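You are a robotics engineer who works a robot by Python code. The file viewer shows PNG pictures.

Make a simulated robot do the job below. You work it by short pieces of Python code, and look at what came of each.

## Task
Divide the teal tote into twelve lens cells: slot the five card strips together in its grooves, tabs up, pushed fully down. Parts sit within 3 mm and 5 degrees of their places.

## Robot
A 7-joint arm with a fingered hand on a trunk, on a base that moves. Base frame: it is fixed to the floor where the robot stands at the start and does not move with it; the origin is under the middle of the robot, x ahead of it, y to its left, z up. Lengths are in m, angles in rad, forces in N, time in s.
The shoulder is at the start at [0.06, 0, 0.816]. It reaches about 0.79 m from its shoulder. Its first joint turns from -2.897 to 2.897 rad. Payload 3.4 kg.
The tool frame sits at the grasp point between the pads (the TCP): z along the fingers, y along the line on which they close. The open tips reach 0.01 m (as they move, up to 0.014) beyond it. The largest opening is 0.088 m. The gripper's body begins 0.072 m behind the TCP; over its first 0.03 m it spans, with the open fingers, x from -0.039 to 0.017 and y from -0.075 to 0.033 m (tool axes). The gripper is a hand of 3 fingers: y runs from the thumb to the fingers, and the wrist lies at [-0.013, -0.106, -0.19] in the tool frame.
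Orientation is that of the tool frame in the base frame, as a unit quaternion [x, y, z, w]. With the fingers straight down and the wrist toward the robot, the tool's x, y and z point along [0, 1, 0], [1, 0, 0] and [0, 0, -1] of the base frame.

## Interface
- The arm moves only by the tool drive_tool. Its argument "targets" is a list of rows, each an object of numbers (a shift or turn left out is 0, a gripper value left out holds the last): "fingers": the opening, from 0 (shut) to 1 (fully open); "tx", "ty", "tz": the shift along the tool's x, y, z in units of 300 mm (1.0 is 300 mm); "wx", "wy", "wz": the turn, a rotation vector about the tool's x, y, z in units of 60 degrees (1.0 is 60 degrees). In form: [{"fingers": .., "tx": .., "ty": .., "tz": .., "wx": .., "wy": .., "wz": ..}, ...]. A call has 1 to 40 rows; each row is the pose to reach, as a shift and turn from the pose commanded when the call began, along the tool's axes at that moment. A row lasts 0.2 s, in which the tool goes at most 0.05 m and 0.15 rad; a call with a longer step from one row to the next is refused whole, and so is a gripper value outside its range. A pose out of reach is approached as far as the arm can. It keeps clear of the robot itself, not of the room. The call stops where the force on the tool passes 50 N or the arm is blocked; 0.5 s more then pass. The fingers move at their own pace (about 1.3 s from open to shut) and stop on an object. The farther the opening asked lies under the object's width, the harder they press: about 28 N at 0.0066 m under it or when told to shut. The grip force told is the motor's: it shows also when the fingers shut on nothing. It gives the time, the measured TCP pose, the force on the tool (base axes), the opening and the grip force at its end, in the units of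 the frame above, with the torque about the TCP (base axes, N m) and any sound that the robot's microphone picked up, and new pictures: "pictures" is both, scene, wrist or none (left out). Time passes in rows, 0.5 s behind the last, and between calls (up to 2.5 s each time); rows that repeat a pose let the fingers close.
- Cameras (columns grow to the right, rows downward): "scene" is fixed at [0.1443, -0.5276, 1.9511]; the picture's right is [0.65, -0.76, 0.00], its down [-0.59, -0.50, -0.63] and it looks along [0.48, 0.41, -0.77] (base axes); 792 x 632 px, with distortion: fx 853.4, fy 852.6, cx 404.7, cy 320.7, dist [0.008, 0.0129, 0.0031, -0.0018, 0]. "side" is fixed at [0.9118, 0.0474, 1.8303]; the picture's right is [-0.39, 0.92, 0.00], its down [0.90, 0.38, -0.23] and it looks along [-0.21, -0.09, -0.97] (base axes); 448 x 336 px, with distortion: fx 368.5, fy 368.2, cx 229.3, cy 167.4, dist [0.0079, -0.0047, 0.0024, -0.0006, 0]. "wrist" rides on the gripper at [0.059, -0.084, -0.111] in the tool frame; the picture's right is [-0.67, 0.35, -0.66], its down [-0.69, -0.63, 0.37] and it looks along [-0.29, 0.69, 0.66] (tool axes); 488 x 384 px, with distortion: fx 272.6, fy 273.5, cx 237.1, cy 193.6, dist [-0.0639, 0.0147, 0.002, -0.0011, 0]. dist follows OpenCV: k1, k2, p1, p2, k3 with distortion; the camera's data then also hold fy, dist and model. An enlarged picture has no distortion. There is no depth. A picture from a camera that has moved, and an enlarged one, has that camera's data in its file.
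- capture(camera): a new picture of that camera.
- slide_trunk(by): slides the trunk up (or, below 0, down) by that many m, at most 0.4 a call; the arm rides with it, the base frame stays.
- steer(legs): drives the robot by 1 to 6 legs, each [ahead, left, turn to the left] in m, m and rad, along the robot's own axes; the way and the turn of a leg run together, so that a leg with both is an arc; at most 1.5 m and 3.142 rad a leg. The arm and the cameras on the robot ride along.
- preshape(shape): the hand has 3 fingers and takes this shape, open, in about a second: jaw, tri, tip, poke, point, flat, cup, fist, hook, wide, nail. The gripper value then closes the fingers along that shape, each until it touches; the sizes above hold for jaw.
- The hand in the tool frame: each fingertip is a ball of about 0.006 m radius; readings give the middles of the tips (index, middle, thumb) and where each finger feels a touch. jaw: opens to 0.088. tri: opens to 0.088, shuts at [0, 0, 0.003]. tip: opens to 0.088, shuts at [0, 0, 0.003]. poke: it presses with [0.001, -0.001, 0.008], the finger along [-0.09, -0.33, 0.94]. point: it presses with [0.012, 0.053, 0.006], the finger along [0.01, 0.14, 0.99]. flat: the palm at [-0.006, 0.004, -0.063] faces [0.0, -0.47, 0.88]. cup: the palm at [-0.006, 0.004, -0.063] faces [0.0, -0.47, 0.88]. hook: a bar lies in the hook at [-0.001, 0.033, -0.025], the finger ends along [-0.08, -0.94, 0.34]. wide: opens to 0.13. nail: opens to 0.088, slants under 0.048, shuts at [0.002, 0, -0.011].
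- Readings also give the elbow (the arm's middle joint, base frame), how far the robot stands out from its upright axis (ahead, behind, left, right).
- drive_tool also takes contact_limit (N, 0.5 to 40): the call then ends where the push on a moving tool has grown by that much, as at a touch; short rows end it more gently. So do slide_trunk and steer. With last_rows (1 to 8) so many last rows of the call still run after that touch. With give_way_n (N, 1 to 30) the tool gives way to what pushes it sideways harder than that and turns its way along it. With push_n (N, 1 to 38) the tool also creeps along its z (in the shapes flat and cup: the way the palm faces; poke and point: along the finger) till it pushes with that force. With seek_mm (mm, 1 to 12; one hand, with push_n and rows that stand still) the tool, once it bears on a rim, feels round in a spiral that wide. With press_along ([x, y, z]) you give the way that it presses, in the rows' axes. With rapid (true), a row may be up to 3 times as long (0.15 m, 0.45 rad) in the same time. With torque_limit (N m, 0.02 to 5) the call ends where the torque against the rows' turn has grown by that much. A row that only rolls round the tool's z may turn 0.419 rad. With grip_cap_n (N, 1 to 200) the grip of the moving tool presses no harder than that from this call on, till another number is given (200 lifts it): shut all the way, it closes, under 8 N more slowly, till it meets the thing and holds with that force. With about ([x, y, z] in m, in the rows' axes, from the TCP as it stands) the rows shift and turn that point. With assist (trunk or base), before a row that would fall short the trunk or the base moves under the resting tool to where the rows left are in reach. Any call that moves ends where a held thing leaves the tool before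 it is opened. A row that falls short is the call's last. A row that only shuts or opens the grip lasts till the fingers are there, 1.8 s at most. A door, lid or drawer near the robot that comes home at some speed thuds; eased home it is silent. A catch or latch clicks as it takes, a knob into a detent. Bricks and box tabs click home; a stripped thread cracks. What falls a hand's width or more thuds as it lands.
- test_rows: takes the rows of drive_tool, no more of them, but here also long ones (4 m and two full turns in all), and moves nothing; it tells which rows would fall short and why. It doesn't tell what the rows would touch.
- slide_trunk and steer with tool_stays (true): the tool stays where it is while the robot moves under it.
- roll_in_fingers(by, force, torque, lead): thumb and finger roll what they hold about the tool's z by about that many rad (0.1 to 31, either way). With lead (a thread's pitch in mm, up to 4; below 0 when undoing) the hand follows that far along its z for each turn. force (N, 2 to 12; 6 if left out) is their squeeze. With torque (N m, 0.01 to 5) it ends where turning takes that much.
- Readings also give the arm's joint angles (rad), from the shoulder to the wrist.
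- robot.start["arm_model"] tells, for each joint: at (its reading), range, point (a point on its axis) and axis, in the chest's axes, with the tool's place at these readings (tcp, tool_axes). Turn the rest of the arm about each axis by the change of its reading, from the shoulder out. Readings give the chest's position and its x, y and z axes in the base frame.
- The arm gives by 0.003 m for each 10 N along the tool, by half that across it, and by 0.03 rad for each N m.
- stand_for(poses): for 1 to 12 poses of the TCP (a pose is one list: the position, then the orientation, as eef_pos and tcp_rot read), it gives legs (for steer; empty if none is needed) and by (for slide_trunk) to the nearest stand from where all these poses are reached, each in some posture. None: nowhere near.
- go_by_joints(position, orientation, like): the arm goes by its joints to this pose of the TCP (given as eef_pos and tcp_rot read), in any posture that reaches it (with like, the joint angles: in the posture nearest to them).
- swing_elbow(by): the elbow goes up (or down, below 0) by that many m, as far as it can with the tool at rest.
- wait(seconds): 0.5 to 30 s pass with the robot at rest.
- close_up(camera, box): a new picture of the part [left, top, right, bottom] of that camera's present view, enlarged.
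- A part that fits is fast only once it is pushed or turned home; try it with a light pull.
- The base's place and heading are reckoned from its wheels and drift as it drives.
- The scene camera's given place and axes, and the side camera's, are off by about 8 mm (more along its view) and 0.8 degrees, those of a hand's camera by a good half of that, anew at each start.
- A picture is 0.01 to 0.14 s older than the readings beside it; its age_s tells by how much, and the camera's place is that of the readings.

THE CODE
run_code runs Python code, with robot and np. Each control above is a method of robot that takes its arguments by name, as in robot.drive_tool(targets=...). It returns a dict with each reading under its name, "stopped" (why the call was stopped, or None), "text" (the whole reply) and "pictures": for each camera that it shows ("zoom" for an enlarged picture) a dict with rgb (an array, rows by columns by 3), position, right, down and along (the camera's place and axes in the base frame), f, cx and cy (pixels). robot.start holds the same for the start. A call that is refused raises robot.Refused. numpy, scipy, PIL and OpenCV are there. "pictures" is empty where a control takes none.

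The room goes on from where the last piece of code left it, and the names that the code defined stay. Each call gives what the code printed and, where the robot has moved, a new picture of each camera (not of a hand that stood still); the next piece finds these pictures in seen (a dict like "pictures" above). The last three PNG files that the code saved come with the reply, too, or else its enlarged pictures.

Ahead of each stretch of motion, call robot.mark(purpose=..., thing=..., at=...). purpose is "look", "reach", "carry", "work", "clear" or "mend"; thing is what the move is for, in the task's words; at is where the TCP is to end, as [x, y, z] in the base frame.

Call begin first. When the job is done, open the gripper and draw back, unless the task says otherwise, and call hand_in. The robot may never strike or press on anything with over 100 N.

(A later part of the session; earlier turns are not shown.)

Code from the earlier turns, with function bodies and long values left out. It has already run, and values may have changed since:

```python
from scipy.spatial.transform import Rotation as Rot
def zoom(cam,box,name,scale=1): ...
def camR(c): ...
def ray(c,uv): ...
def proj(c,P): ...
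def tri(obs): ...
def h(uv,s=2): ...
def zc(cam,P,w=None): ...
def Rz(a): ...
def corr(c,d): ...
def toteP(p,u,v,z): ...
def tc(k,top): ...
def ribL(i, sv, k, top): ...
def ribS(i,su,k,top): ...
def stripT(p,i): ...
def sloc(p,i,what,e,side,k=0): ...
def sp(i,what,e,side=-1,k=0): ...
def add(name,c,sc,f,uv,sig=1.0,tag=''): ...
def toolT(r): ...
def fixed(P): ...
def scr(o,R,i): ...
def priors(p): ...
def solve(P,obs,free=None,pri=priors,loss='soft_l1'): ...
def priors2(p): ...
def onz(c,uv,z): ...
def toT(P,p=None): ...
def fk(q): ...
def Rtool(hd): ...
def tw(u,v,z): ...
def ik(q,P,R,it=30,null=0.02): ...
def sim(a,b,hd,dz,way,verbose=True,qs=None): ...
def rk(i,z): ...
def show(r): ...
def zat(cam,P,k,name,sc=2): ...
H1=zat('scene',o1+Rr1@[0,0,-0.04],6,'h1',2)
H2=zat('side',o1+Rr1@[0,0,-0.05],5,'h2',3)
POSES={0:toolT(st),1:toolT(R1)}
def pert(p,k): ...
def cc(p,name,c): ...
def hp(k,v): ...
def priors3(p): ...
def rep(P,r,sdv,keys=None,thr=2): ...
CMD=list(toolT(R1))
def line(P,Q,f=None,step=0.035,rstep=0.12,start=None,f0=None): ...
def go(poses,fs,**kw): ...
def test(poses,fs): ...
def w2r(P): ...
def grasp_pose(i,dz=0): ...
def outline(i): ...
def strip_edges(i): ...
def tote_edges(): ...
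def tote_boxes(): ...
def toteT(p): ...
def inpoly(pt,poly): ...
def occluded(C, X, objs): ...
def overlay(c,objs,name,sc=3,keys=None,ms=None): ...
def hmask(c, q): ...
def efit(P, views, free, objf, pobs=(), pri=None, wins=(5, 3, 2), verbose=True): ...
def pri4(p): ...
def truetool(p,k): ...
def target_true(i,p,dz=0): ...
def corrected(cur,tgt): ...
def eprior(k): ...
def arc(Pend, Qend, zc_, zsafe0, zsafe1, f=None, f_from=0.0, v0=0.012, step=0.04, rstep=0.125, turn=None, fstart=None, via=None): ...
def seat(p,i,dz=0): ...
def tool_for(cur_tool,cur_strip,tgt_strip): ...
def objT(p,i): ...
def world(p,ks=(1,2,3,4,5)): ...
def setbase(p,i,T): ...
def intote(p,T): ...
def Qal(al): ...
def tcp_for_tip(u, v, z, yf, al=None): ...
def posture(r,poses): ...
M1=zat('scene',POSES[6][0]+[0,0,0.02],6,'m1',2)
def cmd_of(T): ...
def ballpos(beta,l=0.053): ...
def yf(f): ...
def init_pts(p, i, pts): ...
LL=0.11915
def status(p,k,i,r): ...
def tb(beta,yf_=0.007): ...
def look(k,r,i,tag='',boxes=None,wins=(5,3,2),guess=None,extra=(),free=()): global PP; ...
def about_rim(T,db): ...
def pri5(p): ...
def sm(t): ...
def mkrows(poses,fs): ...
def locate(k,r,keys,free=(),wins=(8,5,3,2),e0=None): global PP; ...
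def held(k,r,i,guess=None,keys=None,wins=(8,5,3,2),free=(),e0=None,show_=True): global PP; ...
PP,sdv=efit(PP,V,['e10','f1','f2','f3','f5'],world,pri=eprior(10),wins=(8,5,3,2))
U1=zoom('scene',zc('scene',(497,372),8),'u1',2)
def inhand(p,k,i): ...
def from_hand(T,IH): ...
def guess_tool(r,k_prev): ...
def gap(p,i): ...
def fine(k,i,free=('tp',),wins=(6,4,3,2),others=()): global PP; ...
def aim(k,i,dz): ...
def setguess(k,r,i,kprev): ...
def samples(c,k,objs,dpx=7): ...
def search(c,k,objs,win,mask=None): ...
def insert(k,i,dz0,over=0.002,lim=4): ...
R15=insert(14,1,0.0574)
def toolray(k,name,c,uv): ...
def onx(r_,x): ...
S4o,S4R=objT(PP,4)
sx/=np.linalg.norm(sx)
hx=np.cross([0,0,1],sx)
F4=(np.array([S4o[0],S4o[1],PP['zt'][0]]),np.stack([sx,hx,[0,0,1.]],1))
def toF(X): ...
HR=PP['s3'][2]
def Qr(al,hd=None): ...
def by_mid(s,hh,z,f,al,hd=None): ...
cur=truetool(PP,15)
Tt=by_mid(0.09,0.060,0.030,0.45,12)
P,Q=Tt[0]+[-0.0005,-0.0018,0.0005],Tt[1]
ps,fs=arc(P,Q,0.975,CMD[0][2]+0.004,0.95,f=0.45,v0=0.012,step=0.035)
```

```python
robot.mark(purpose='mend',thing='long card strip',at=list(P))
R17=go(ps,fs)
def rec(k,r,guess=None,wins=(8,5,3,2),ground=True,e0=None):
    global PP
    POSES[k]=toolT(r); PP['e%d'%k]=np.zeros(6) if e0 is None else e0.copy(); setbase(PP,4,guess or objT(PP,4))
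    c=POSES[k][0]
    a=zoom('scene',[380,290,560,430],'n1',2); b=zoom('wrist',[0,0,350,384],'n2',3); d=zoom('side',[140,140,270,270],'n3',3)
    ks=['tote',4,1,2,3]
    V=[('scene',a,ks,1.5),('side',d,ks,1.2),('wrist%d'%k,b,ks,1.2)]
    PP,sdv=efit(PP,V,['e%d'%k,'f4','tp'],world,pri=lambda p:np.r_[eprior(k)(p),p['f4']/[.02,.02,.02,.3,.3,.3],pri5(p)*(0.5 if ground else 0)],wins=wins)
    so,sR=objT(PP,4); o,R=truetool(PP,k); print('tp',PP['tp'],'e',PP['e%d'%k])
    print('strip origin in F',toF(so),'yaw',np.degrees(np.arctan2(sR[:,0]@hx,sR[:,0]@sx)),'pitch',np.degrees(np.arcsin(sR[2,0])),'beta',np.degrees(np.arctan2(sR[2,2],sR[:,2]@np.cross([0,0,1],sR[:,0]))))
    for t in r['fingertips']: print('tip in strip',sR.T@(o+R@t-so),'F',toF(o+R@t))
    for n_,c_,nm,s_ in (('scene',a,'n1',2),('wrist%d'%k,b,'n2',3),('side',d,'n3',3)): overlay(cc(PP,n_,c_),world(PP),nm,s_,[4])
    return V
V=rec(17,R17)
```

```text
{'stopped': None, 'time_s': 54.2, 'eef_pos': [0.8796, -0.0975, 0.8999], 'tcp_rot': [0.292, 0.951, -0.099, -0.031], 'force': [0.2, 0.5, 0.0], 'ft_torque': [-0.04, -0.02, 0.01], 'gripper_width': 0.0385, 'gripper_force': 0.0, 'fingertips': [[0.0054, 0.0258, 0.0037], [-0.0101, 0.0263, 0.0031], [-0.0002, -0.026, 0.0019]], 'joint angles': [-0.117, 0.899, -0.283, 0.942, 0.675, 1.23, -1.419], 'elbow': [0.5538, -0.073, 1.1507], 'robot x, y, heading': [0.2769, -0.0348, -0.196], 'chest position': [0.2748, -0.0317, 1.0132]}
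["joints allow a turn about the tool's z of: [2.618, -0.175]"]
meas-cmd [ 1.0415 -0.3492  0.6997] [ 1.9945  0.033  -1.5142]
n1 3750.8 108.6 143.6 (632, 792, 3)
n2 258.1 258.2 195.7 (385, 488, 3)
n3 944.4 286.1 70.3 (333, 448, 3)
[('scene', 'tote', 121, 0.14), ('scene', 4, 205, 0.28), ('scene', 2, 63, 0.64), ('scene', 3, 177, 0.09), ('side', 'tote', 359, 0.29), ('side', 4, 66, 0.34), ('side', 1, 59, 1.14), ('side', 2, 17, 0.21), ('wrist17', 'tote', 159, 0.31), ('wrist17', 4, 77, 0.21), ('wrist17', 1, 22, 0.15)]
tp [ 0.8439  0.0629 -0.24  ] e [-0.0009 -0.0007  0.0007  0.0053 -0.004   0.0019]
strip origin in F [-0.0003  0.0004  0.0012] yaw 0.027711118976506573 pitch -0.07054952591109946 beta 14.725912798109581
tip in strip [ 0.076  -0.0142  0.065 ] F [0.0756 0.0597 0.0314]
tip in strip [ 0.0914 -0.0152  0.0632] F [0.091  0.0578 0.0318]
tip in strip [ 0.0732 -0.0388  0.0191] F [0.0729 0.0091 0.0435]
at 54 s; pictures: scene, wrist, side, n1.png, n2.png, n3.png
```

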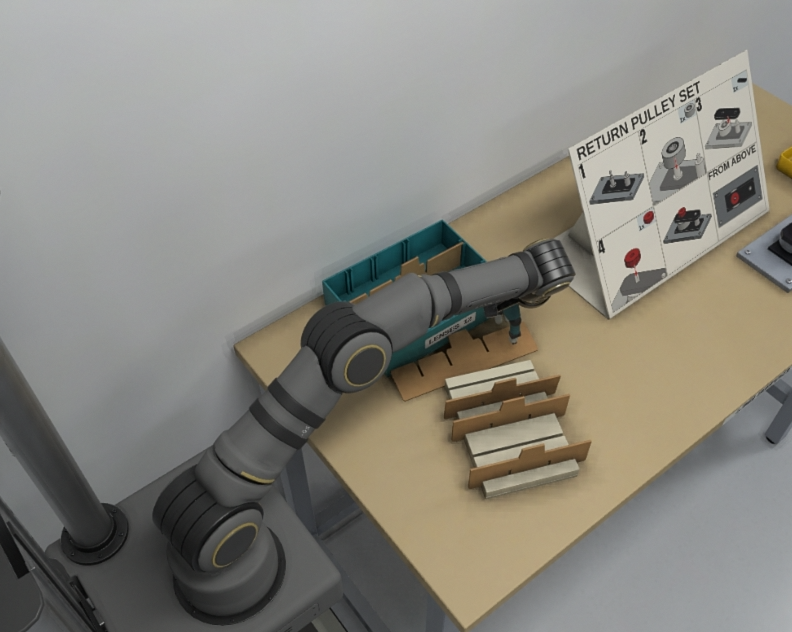

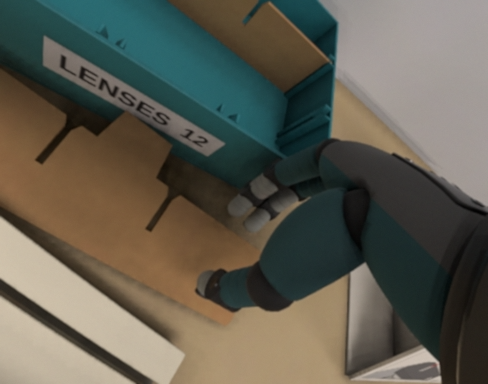

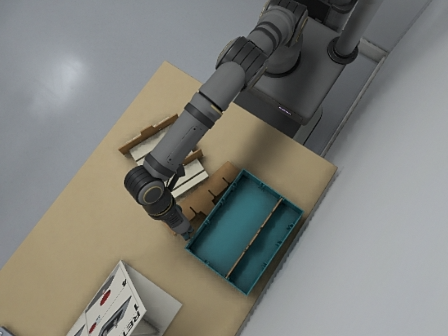

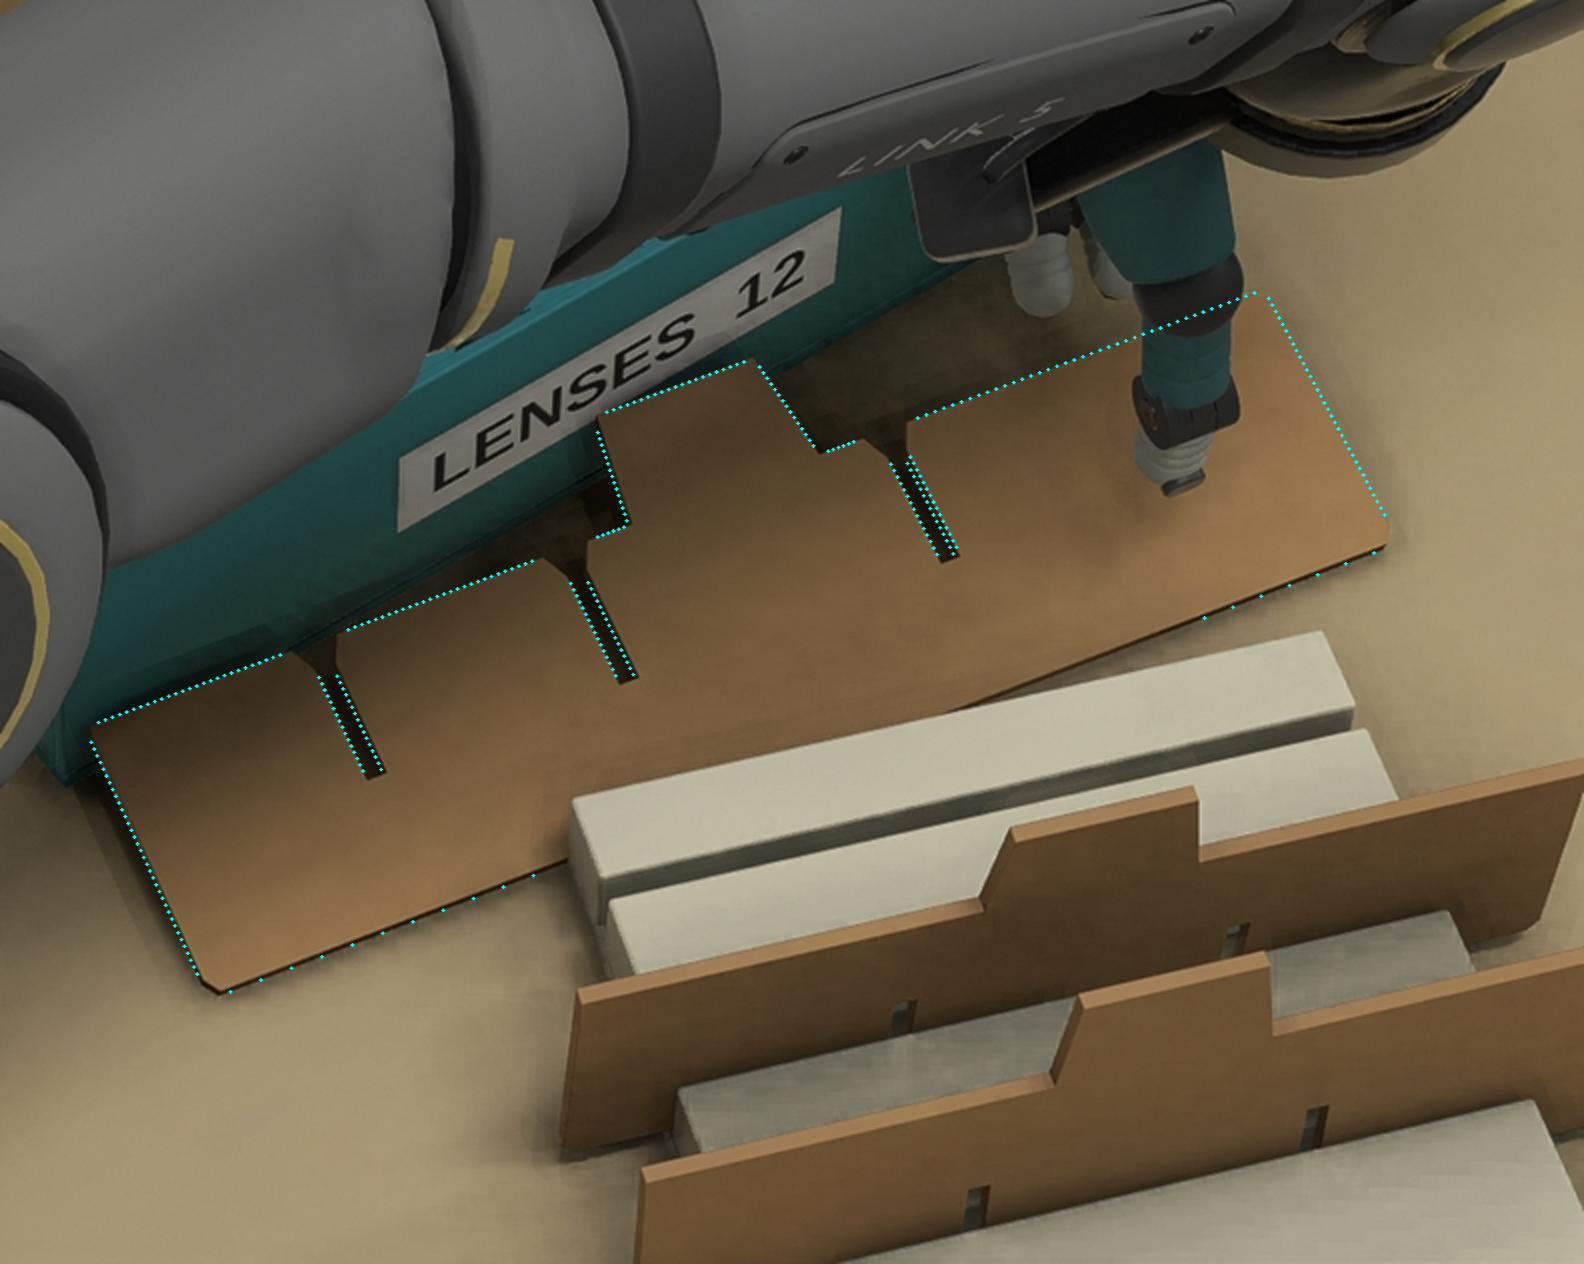

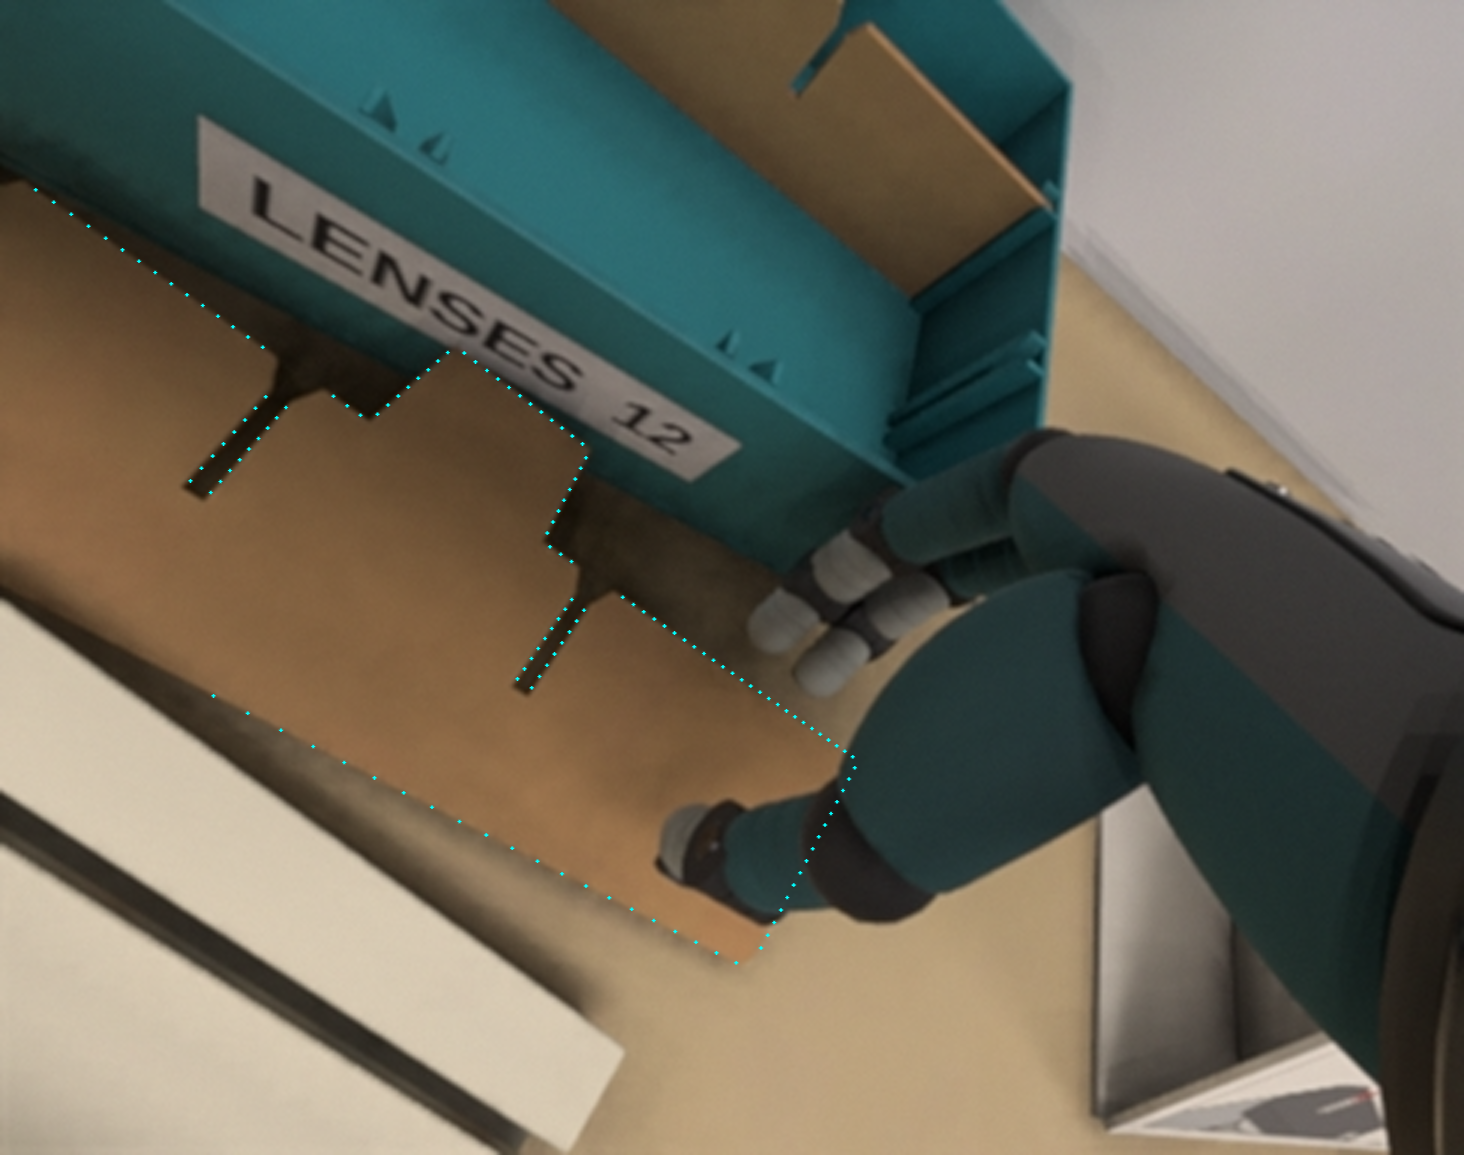

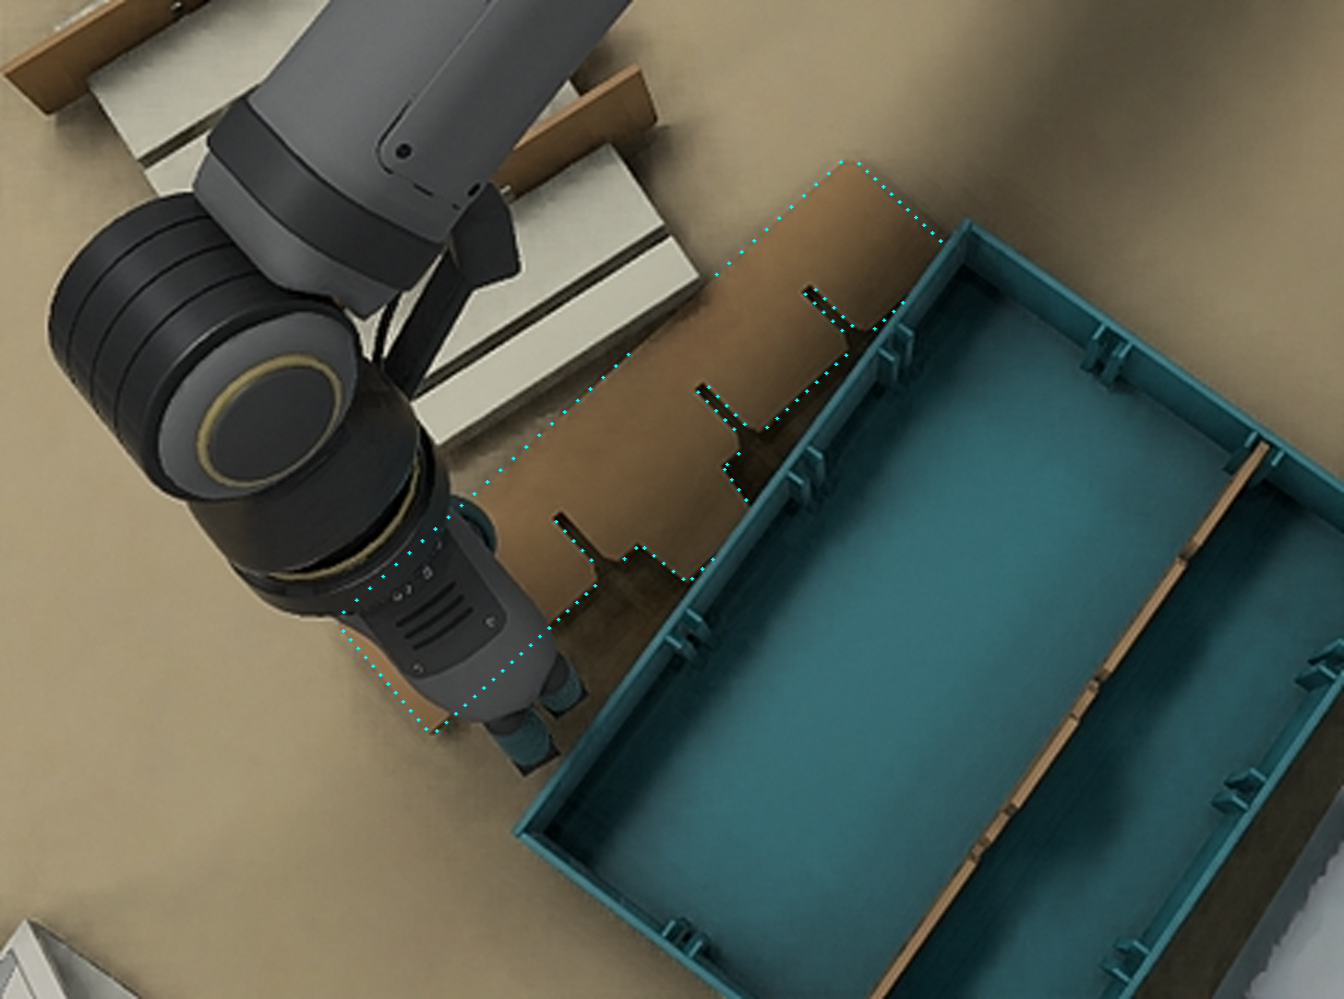

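```python
cur=truetool(PP,17); OFF=(CMD[0]-cur[0],cur[1].T@CMD[1]); print(OFF[0])
seq=[(0.0603,0.024,12),(0.0606,0.017,12),(0.0603,0.011,12),(0.0585,0.0072,13),(0.0555,0.0066,16),(0.053,0.0072,19),(0.0495,0.0122,20),(0.0445,0.0168,20),(0.0386,0.021,20),(0.032,0.025,20),(0.025,0.0285,20)]
ps=[cmd_of(by_mid(0.091,hh,z,0.465,al)) for hh,z,al in seq]; test(ps,[0.45]*len(ps))
R18=go(ps,[0.45]*len(ps),contact_limit=5)
a=zoom('scene',[380,290,560,430],'n1',2); b=zoom('wrist',[0,0,350,384],'n2',3); d=zoom('side',[140,140,270,270],'n3',3)
```

```text
[ 0.0006  0.0008 -0.0014]
every row is in reach
fingertips at the last pose, as now bent (base frame): [[0.876, -0.103, 0.885], [0.889, -0.111, 0.886], [0.853, -0.146, 0.905]]
{'stopped': None, 'time_s': 57.7, 'eef_pos': [0.8667, -0.1249, 0.8981], 'tcp_rot': [0.288, 0.941, -0.168, -0.052], 'force': [-0.1, -1.5, 0.0], 'ft_torque': [-0.01, -0.03, 0.01], 'gripper_width': 0.0389, 'gripper_force': 0.0, 'fingertips': [[0.0054, 0.0258, 0.0037], [-0.0101, 0.0263, 0.0031], [-0.0002, -0.026, 0.0019]], 'joint angles': [-0.131, 0.934, -0.337, 0.869, 0.567, 1.306, -1.368], 'elbow': [0.5627, -0.0736, 1.1437], 'robot x, y, heading': [0.2769, -0.0348, -0.196], 'chest position': [0.2748, -0.0317, 1.0132]}
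["joints allow a turn about the tool's z of: [2.618, -0.175]"]
meas-cmd [ 0.3285  1.1929 -1.2624] [ 4.1439 -0.4253  0.4446]
n1 3750.8 108.6 143.6 (632, 792, 3)
n2 258.1 258.2 195.7 (385, 488, 3)
n3 944.4 286.1 70.3 (333, 448, 3)
at 58 s; pictures: scene, wrist, side, n1.png, n2.png, n3.png
```

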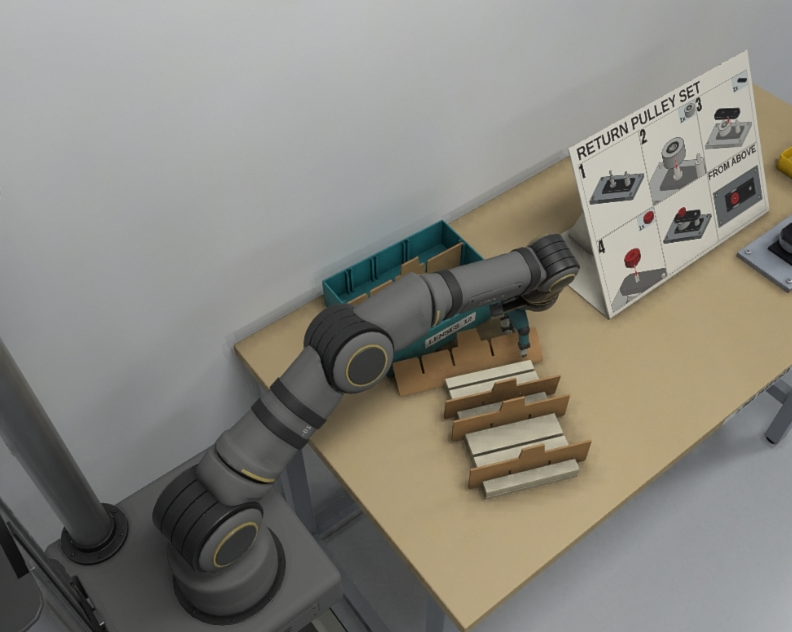

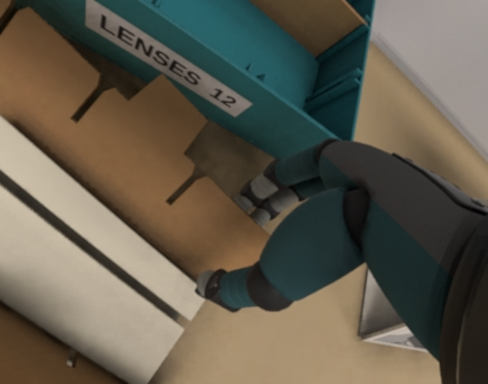

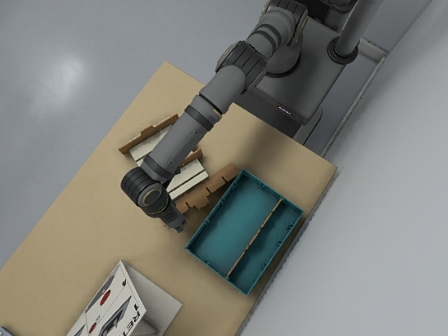

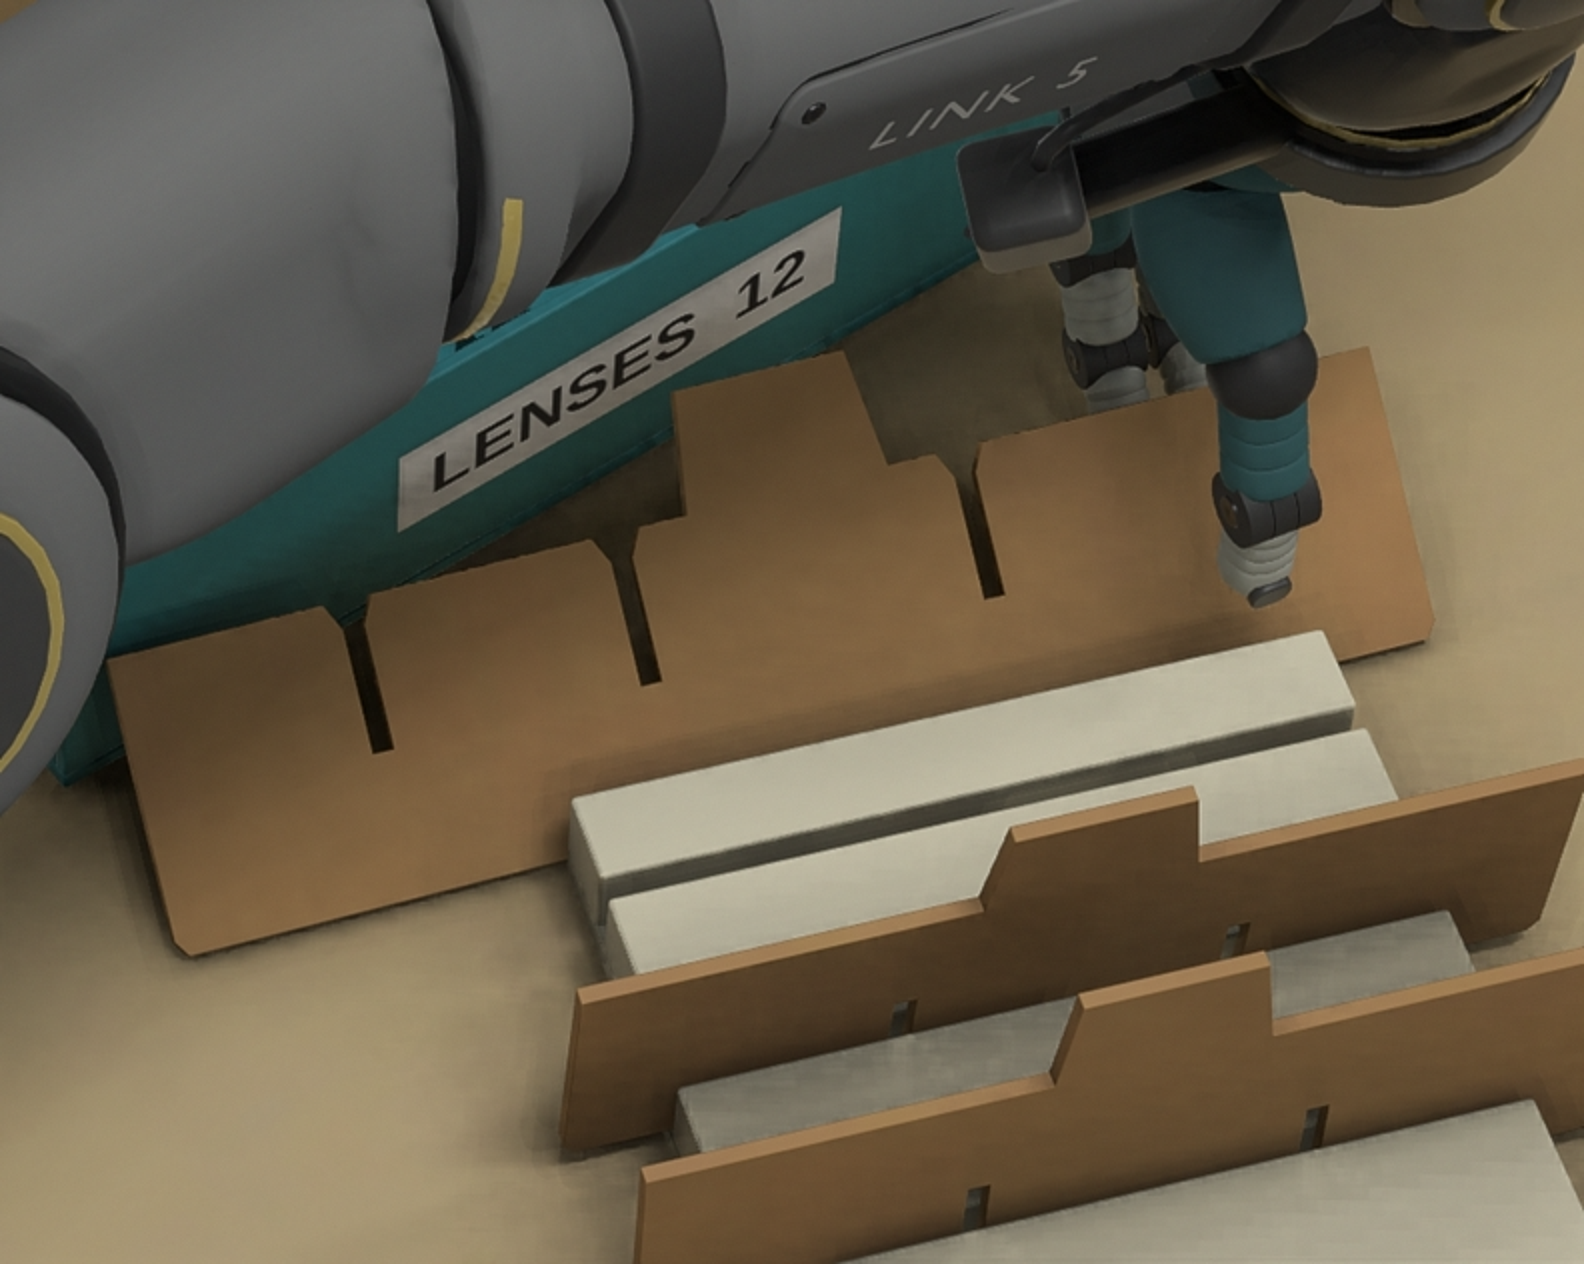

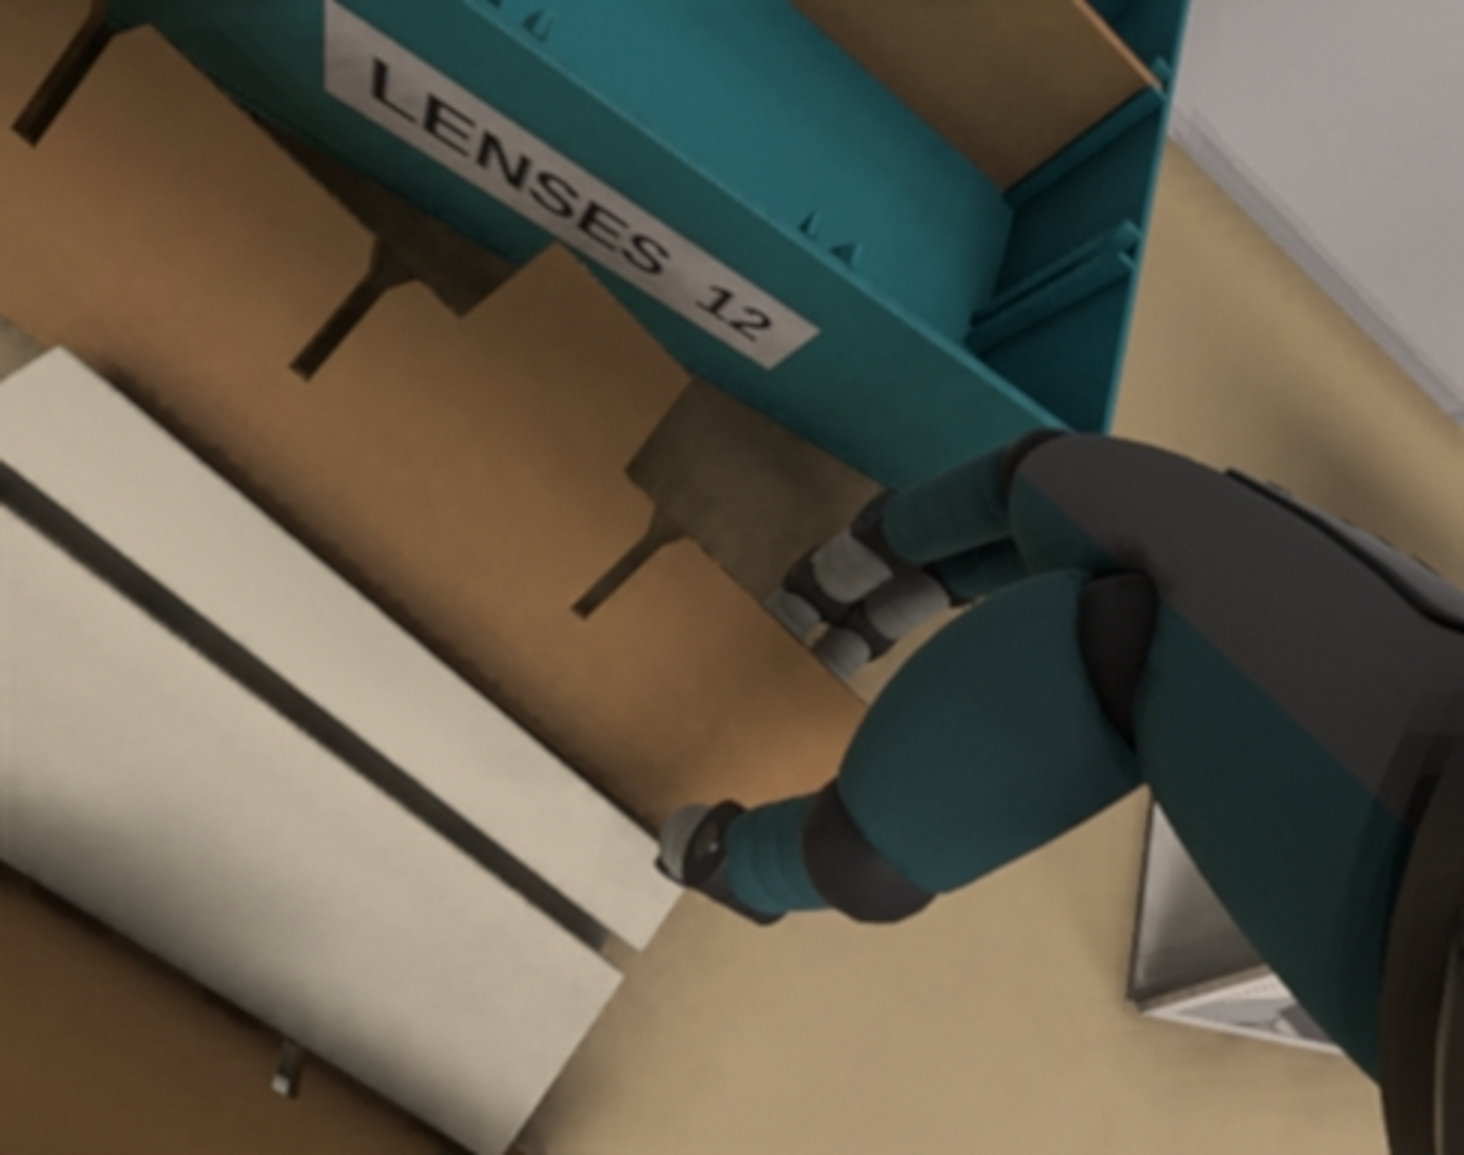

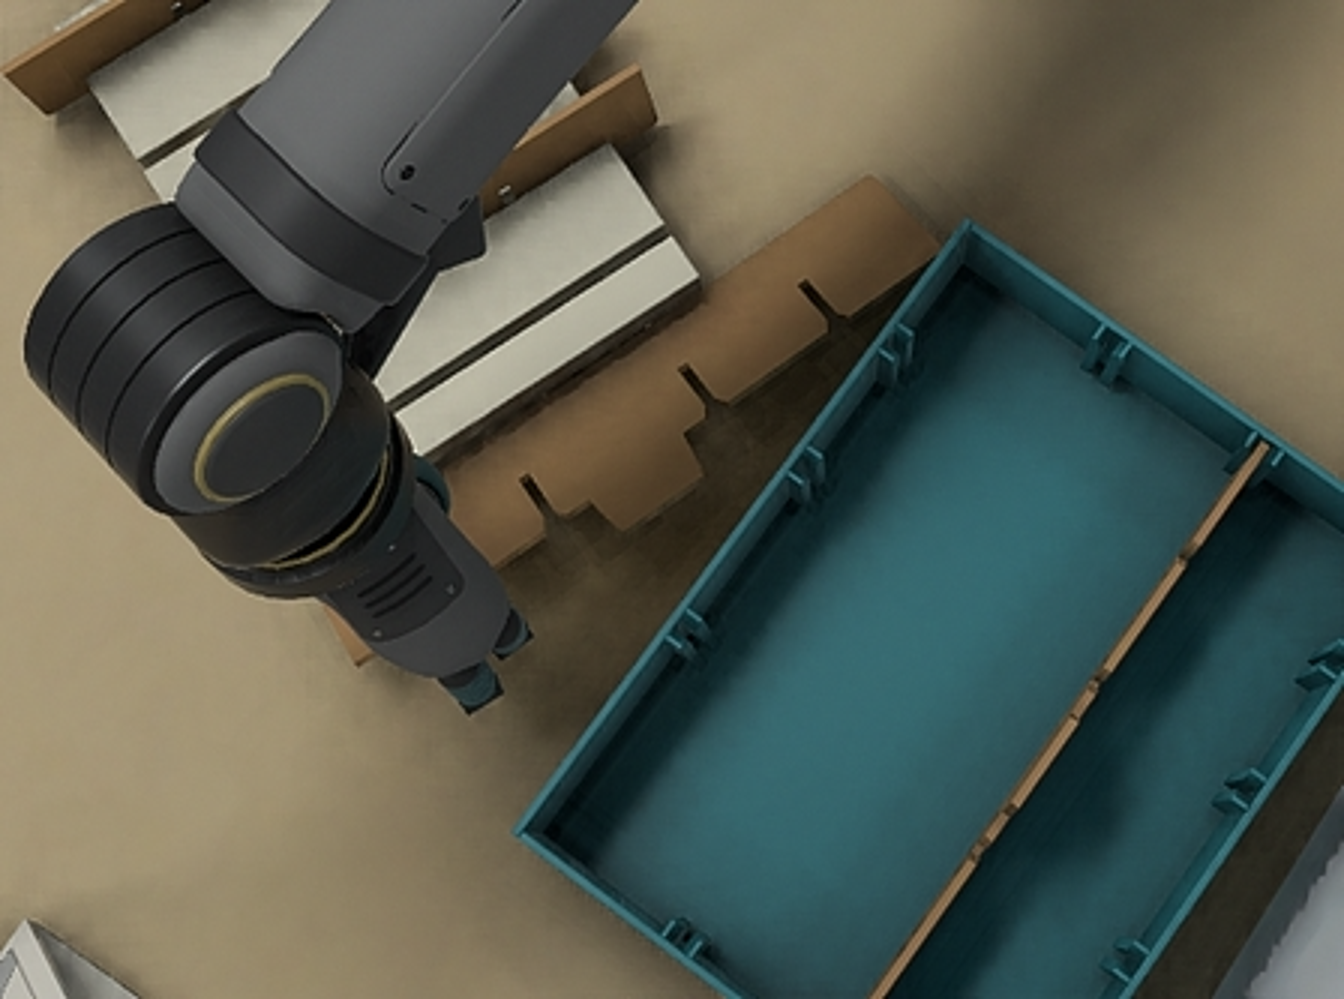

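```python
def strip_guess(s0,h0,yaw,beta):
    b=np.radians(beta); R=np.array([[1,0,0],[0,np.sin(b),np.cos(b)],[0,-np.cos(b),np.sin(b)]])
    return F4[0]+F4[1]@[s0,h0,0.0015*np.cos(b)],F4[1]@Rz(np.radians(yaw))@R
POSES[18]=toolT(R18); PP['e18']=PP['e17'].copy(); setbase(PP,4,strip_guess(0,-0.007,-9,39))
PP=init_pts(PP,4,[('scene',a,2,(-LL,-.0015,.054),(107,660)),('scene',a,2,(LL,-.0015,.054),(1368,347)),('scene',a,2,(-LL+.0021,-.0015,0),(190,955)),('scene',a,2,(LL-.0021,-.0015,0),(1428,639)),('scene',a,2,(.0235,-.0015,.0758),(843,350)),('side',d,3,(.0235,.0015,.0758),(621,535)),('side',d,3,(-LL,-.0015,.0032),(872,176))])
V=rec(18,R18,e0=PP['e17'],wins=(5,3,2))
```

```text
init res 1.5311852372732062
n1 3750.8 108.6 143.6 (632, 792, 3)
n2 258.1 258.2 195.7 (385, 488, 3)
n3 944.4 286.1 70.3 (333, 448, 3)
[('scene', 'tote', 121, 0.15), ('scene', 4, 181, 0.21), ('scene', 2, 63, 0.58), ('scene', 3, 177, 0.08), ('side', 'tote', 358, 0.29), ('side', 4, 64, 0.31), ('side', 1, 61, 1.12), ('side', 2, 18, 0.21), ('wrist18', 'tote', 133, 0.26), ('wrist18', 4, 60, 0.31), ('wrist18', 1, 7, 0.51)]
tp [ 0.8439  0.0629 -0.2399] e [-0.0009  0.0015  0.      0.0065 -0.0078 -0.0009]
strip origin in F [-0.0031 -0.0056  0.001 ] yaw -7.487733668449093 pitch -0.05192643646723937 beta 36.62547824906751
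tip in strip [0.0721 0.0074 0.051 ] F [0.0743 0.0299 0.0255]
tip in strip [0.0876 0.0071 0.0513] F [0.0897 0.0281 0.0259]
tip in strip [ 0.076  -0.0368  0.0236] F [ 0.0718 -0.0185  0.0446]
at 58 s; pictures: n1.png, n2.png, n3.png
```

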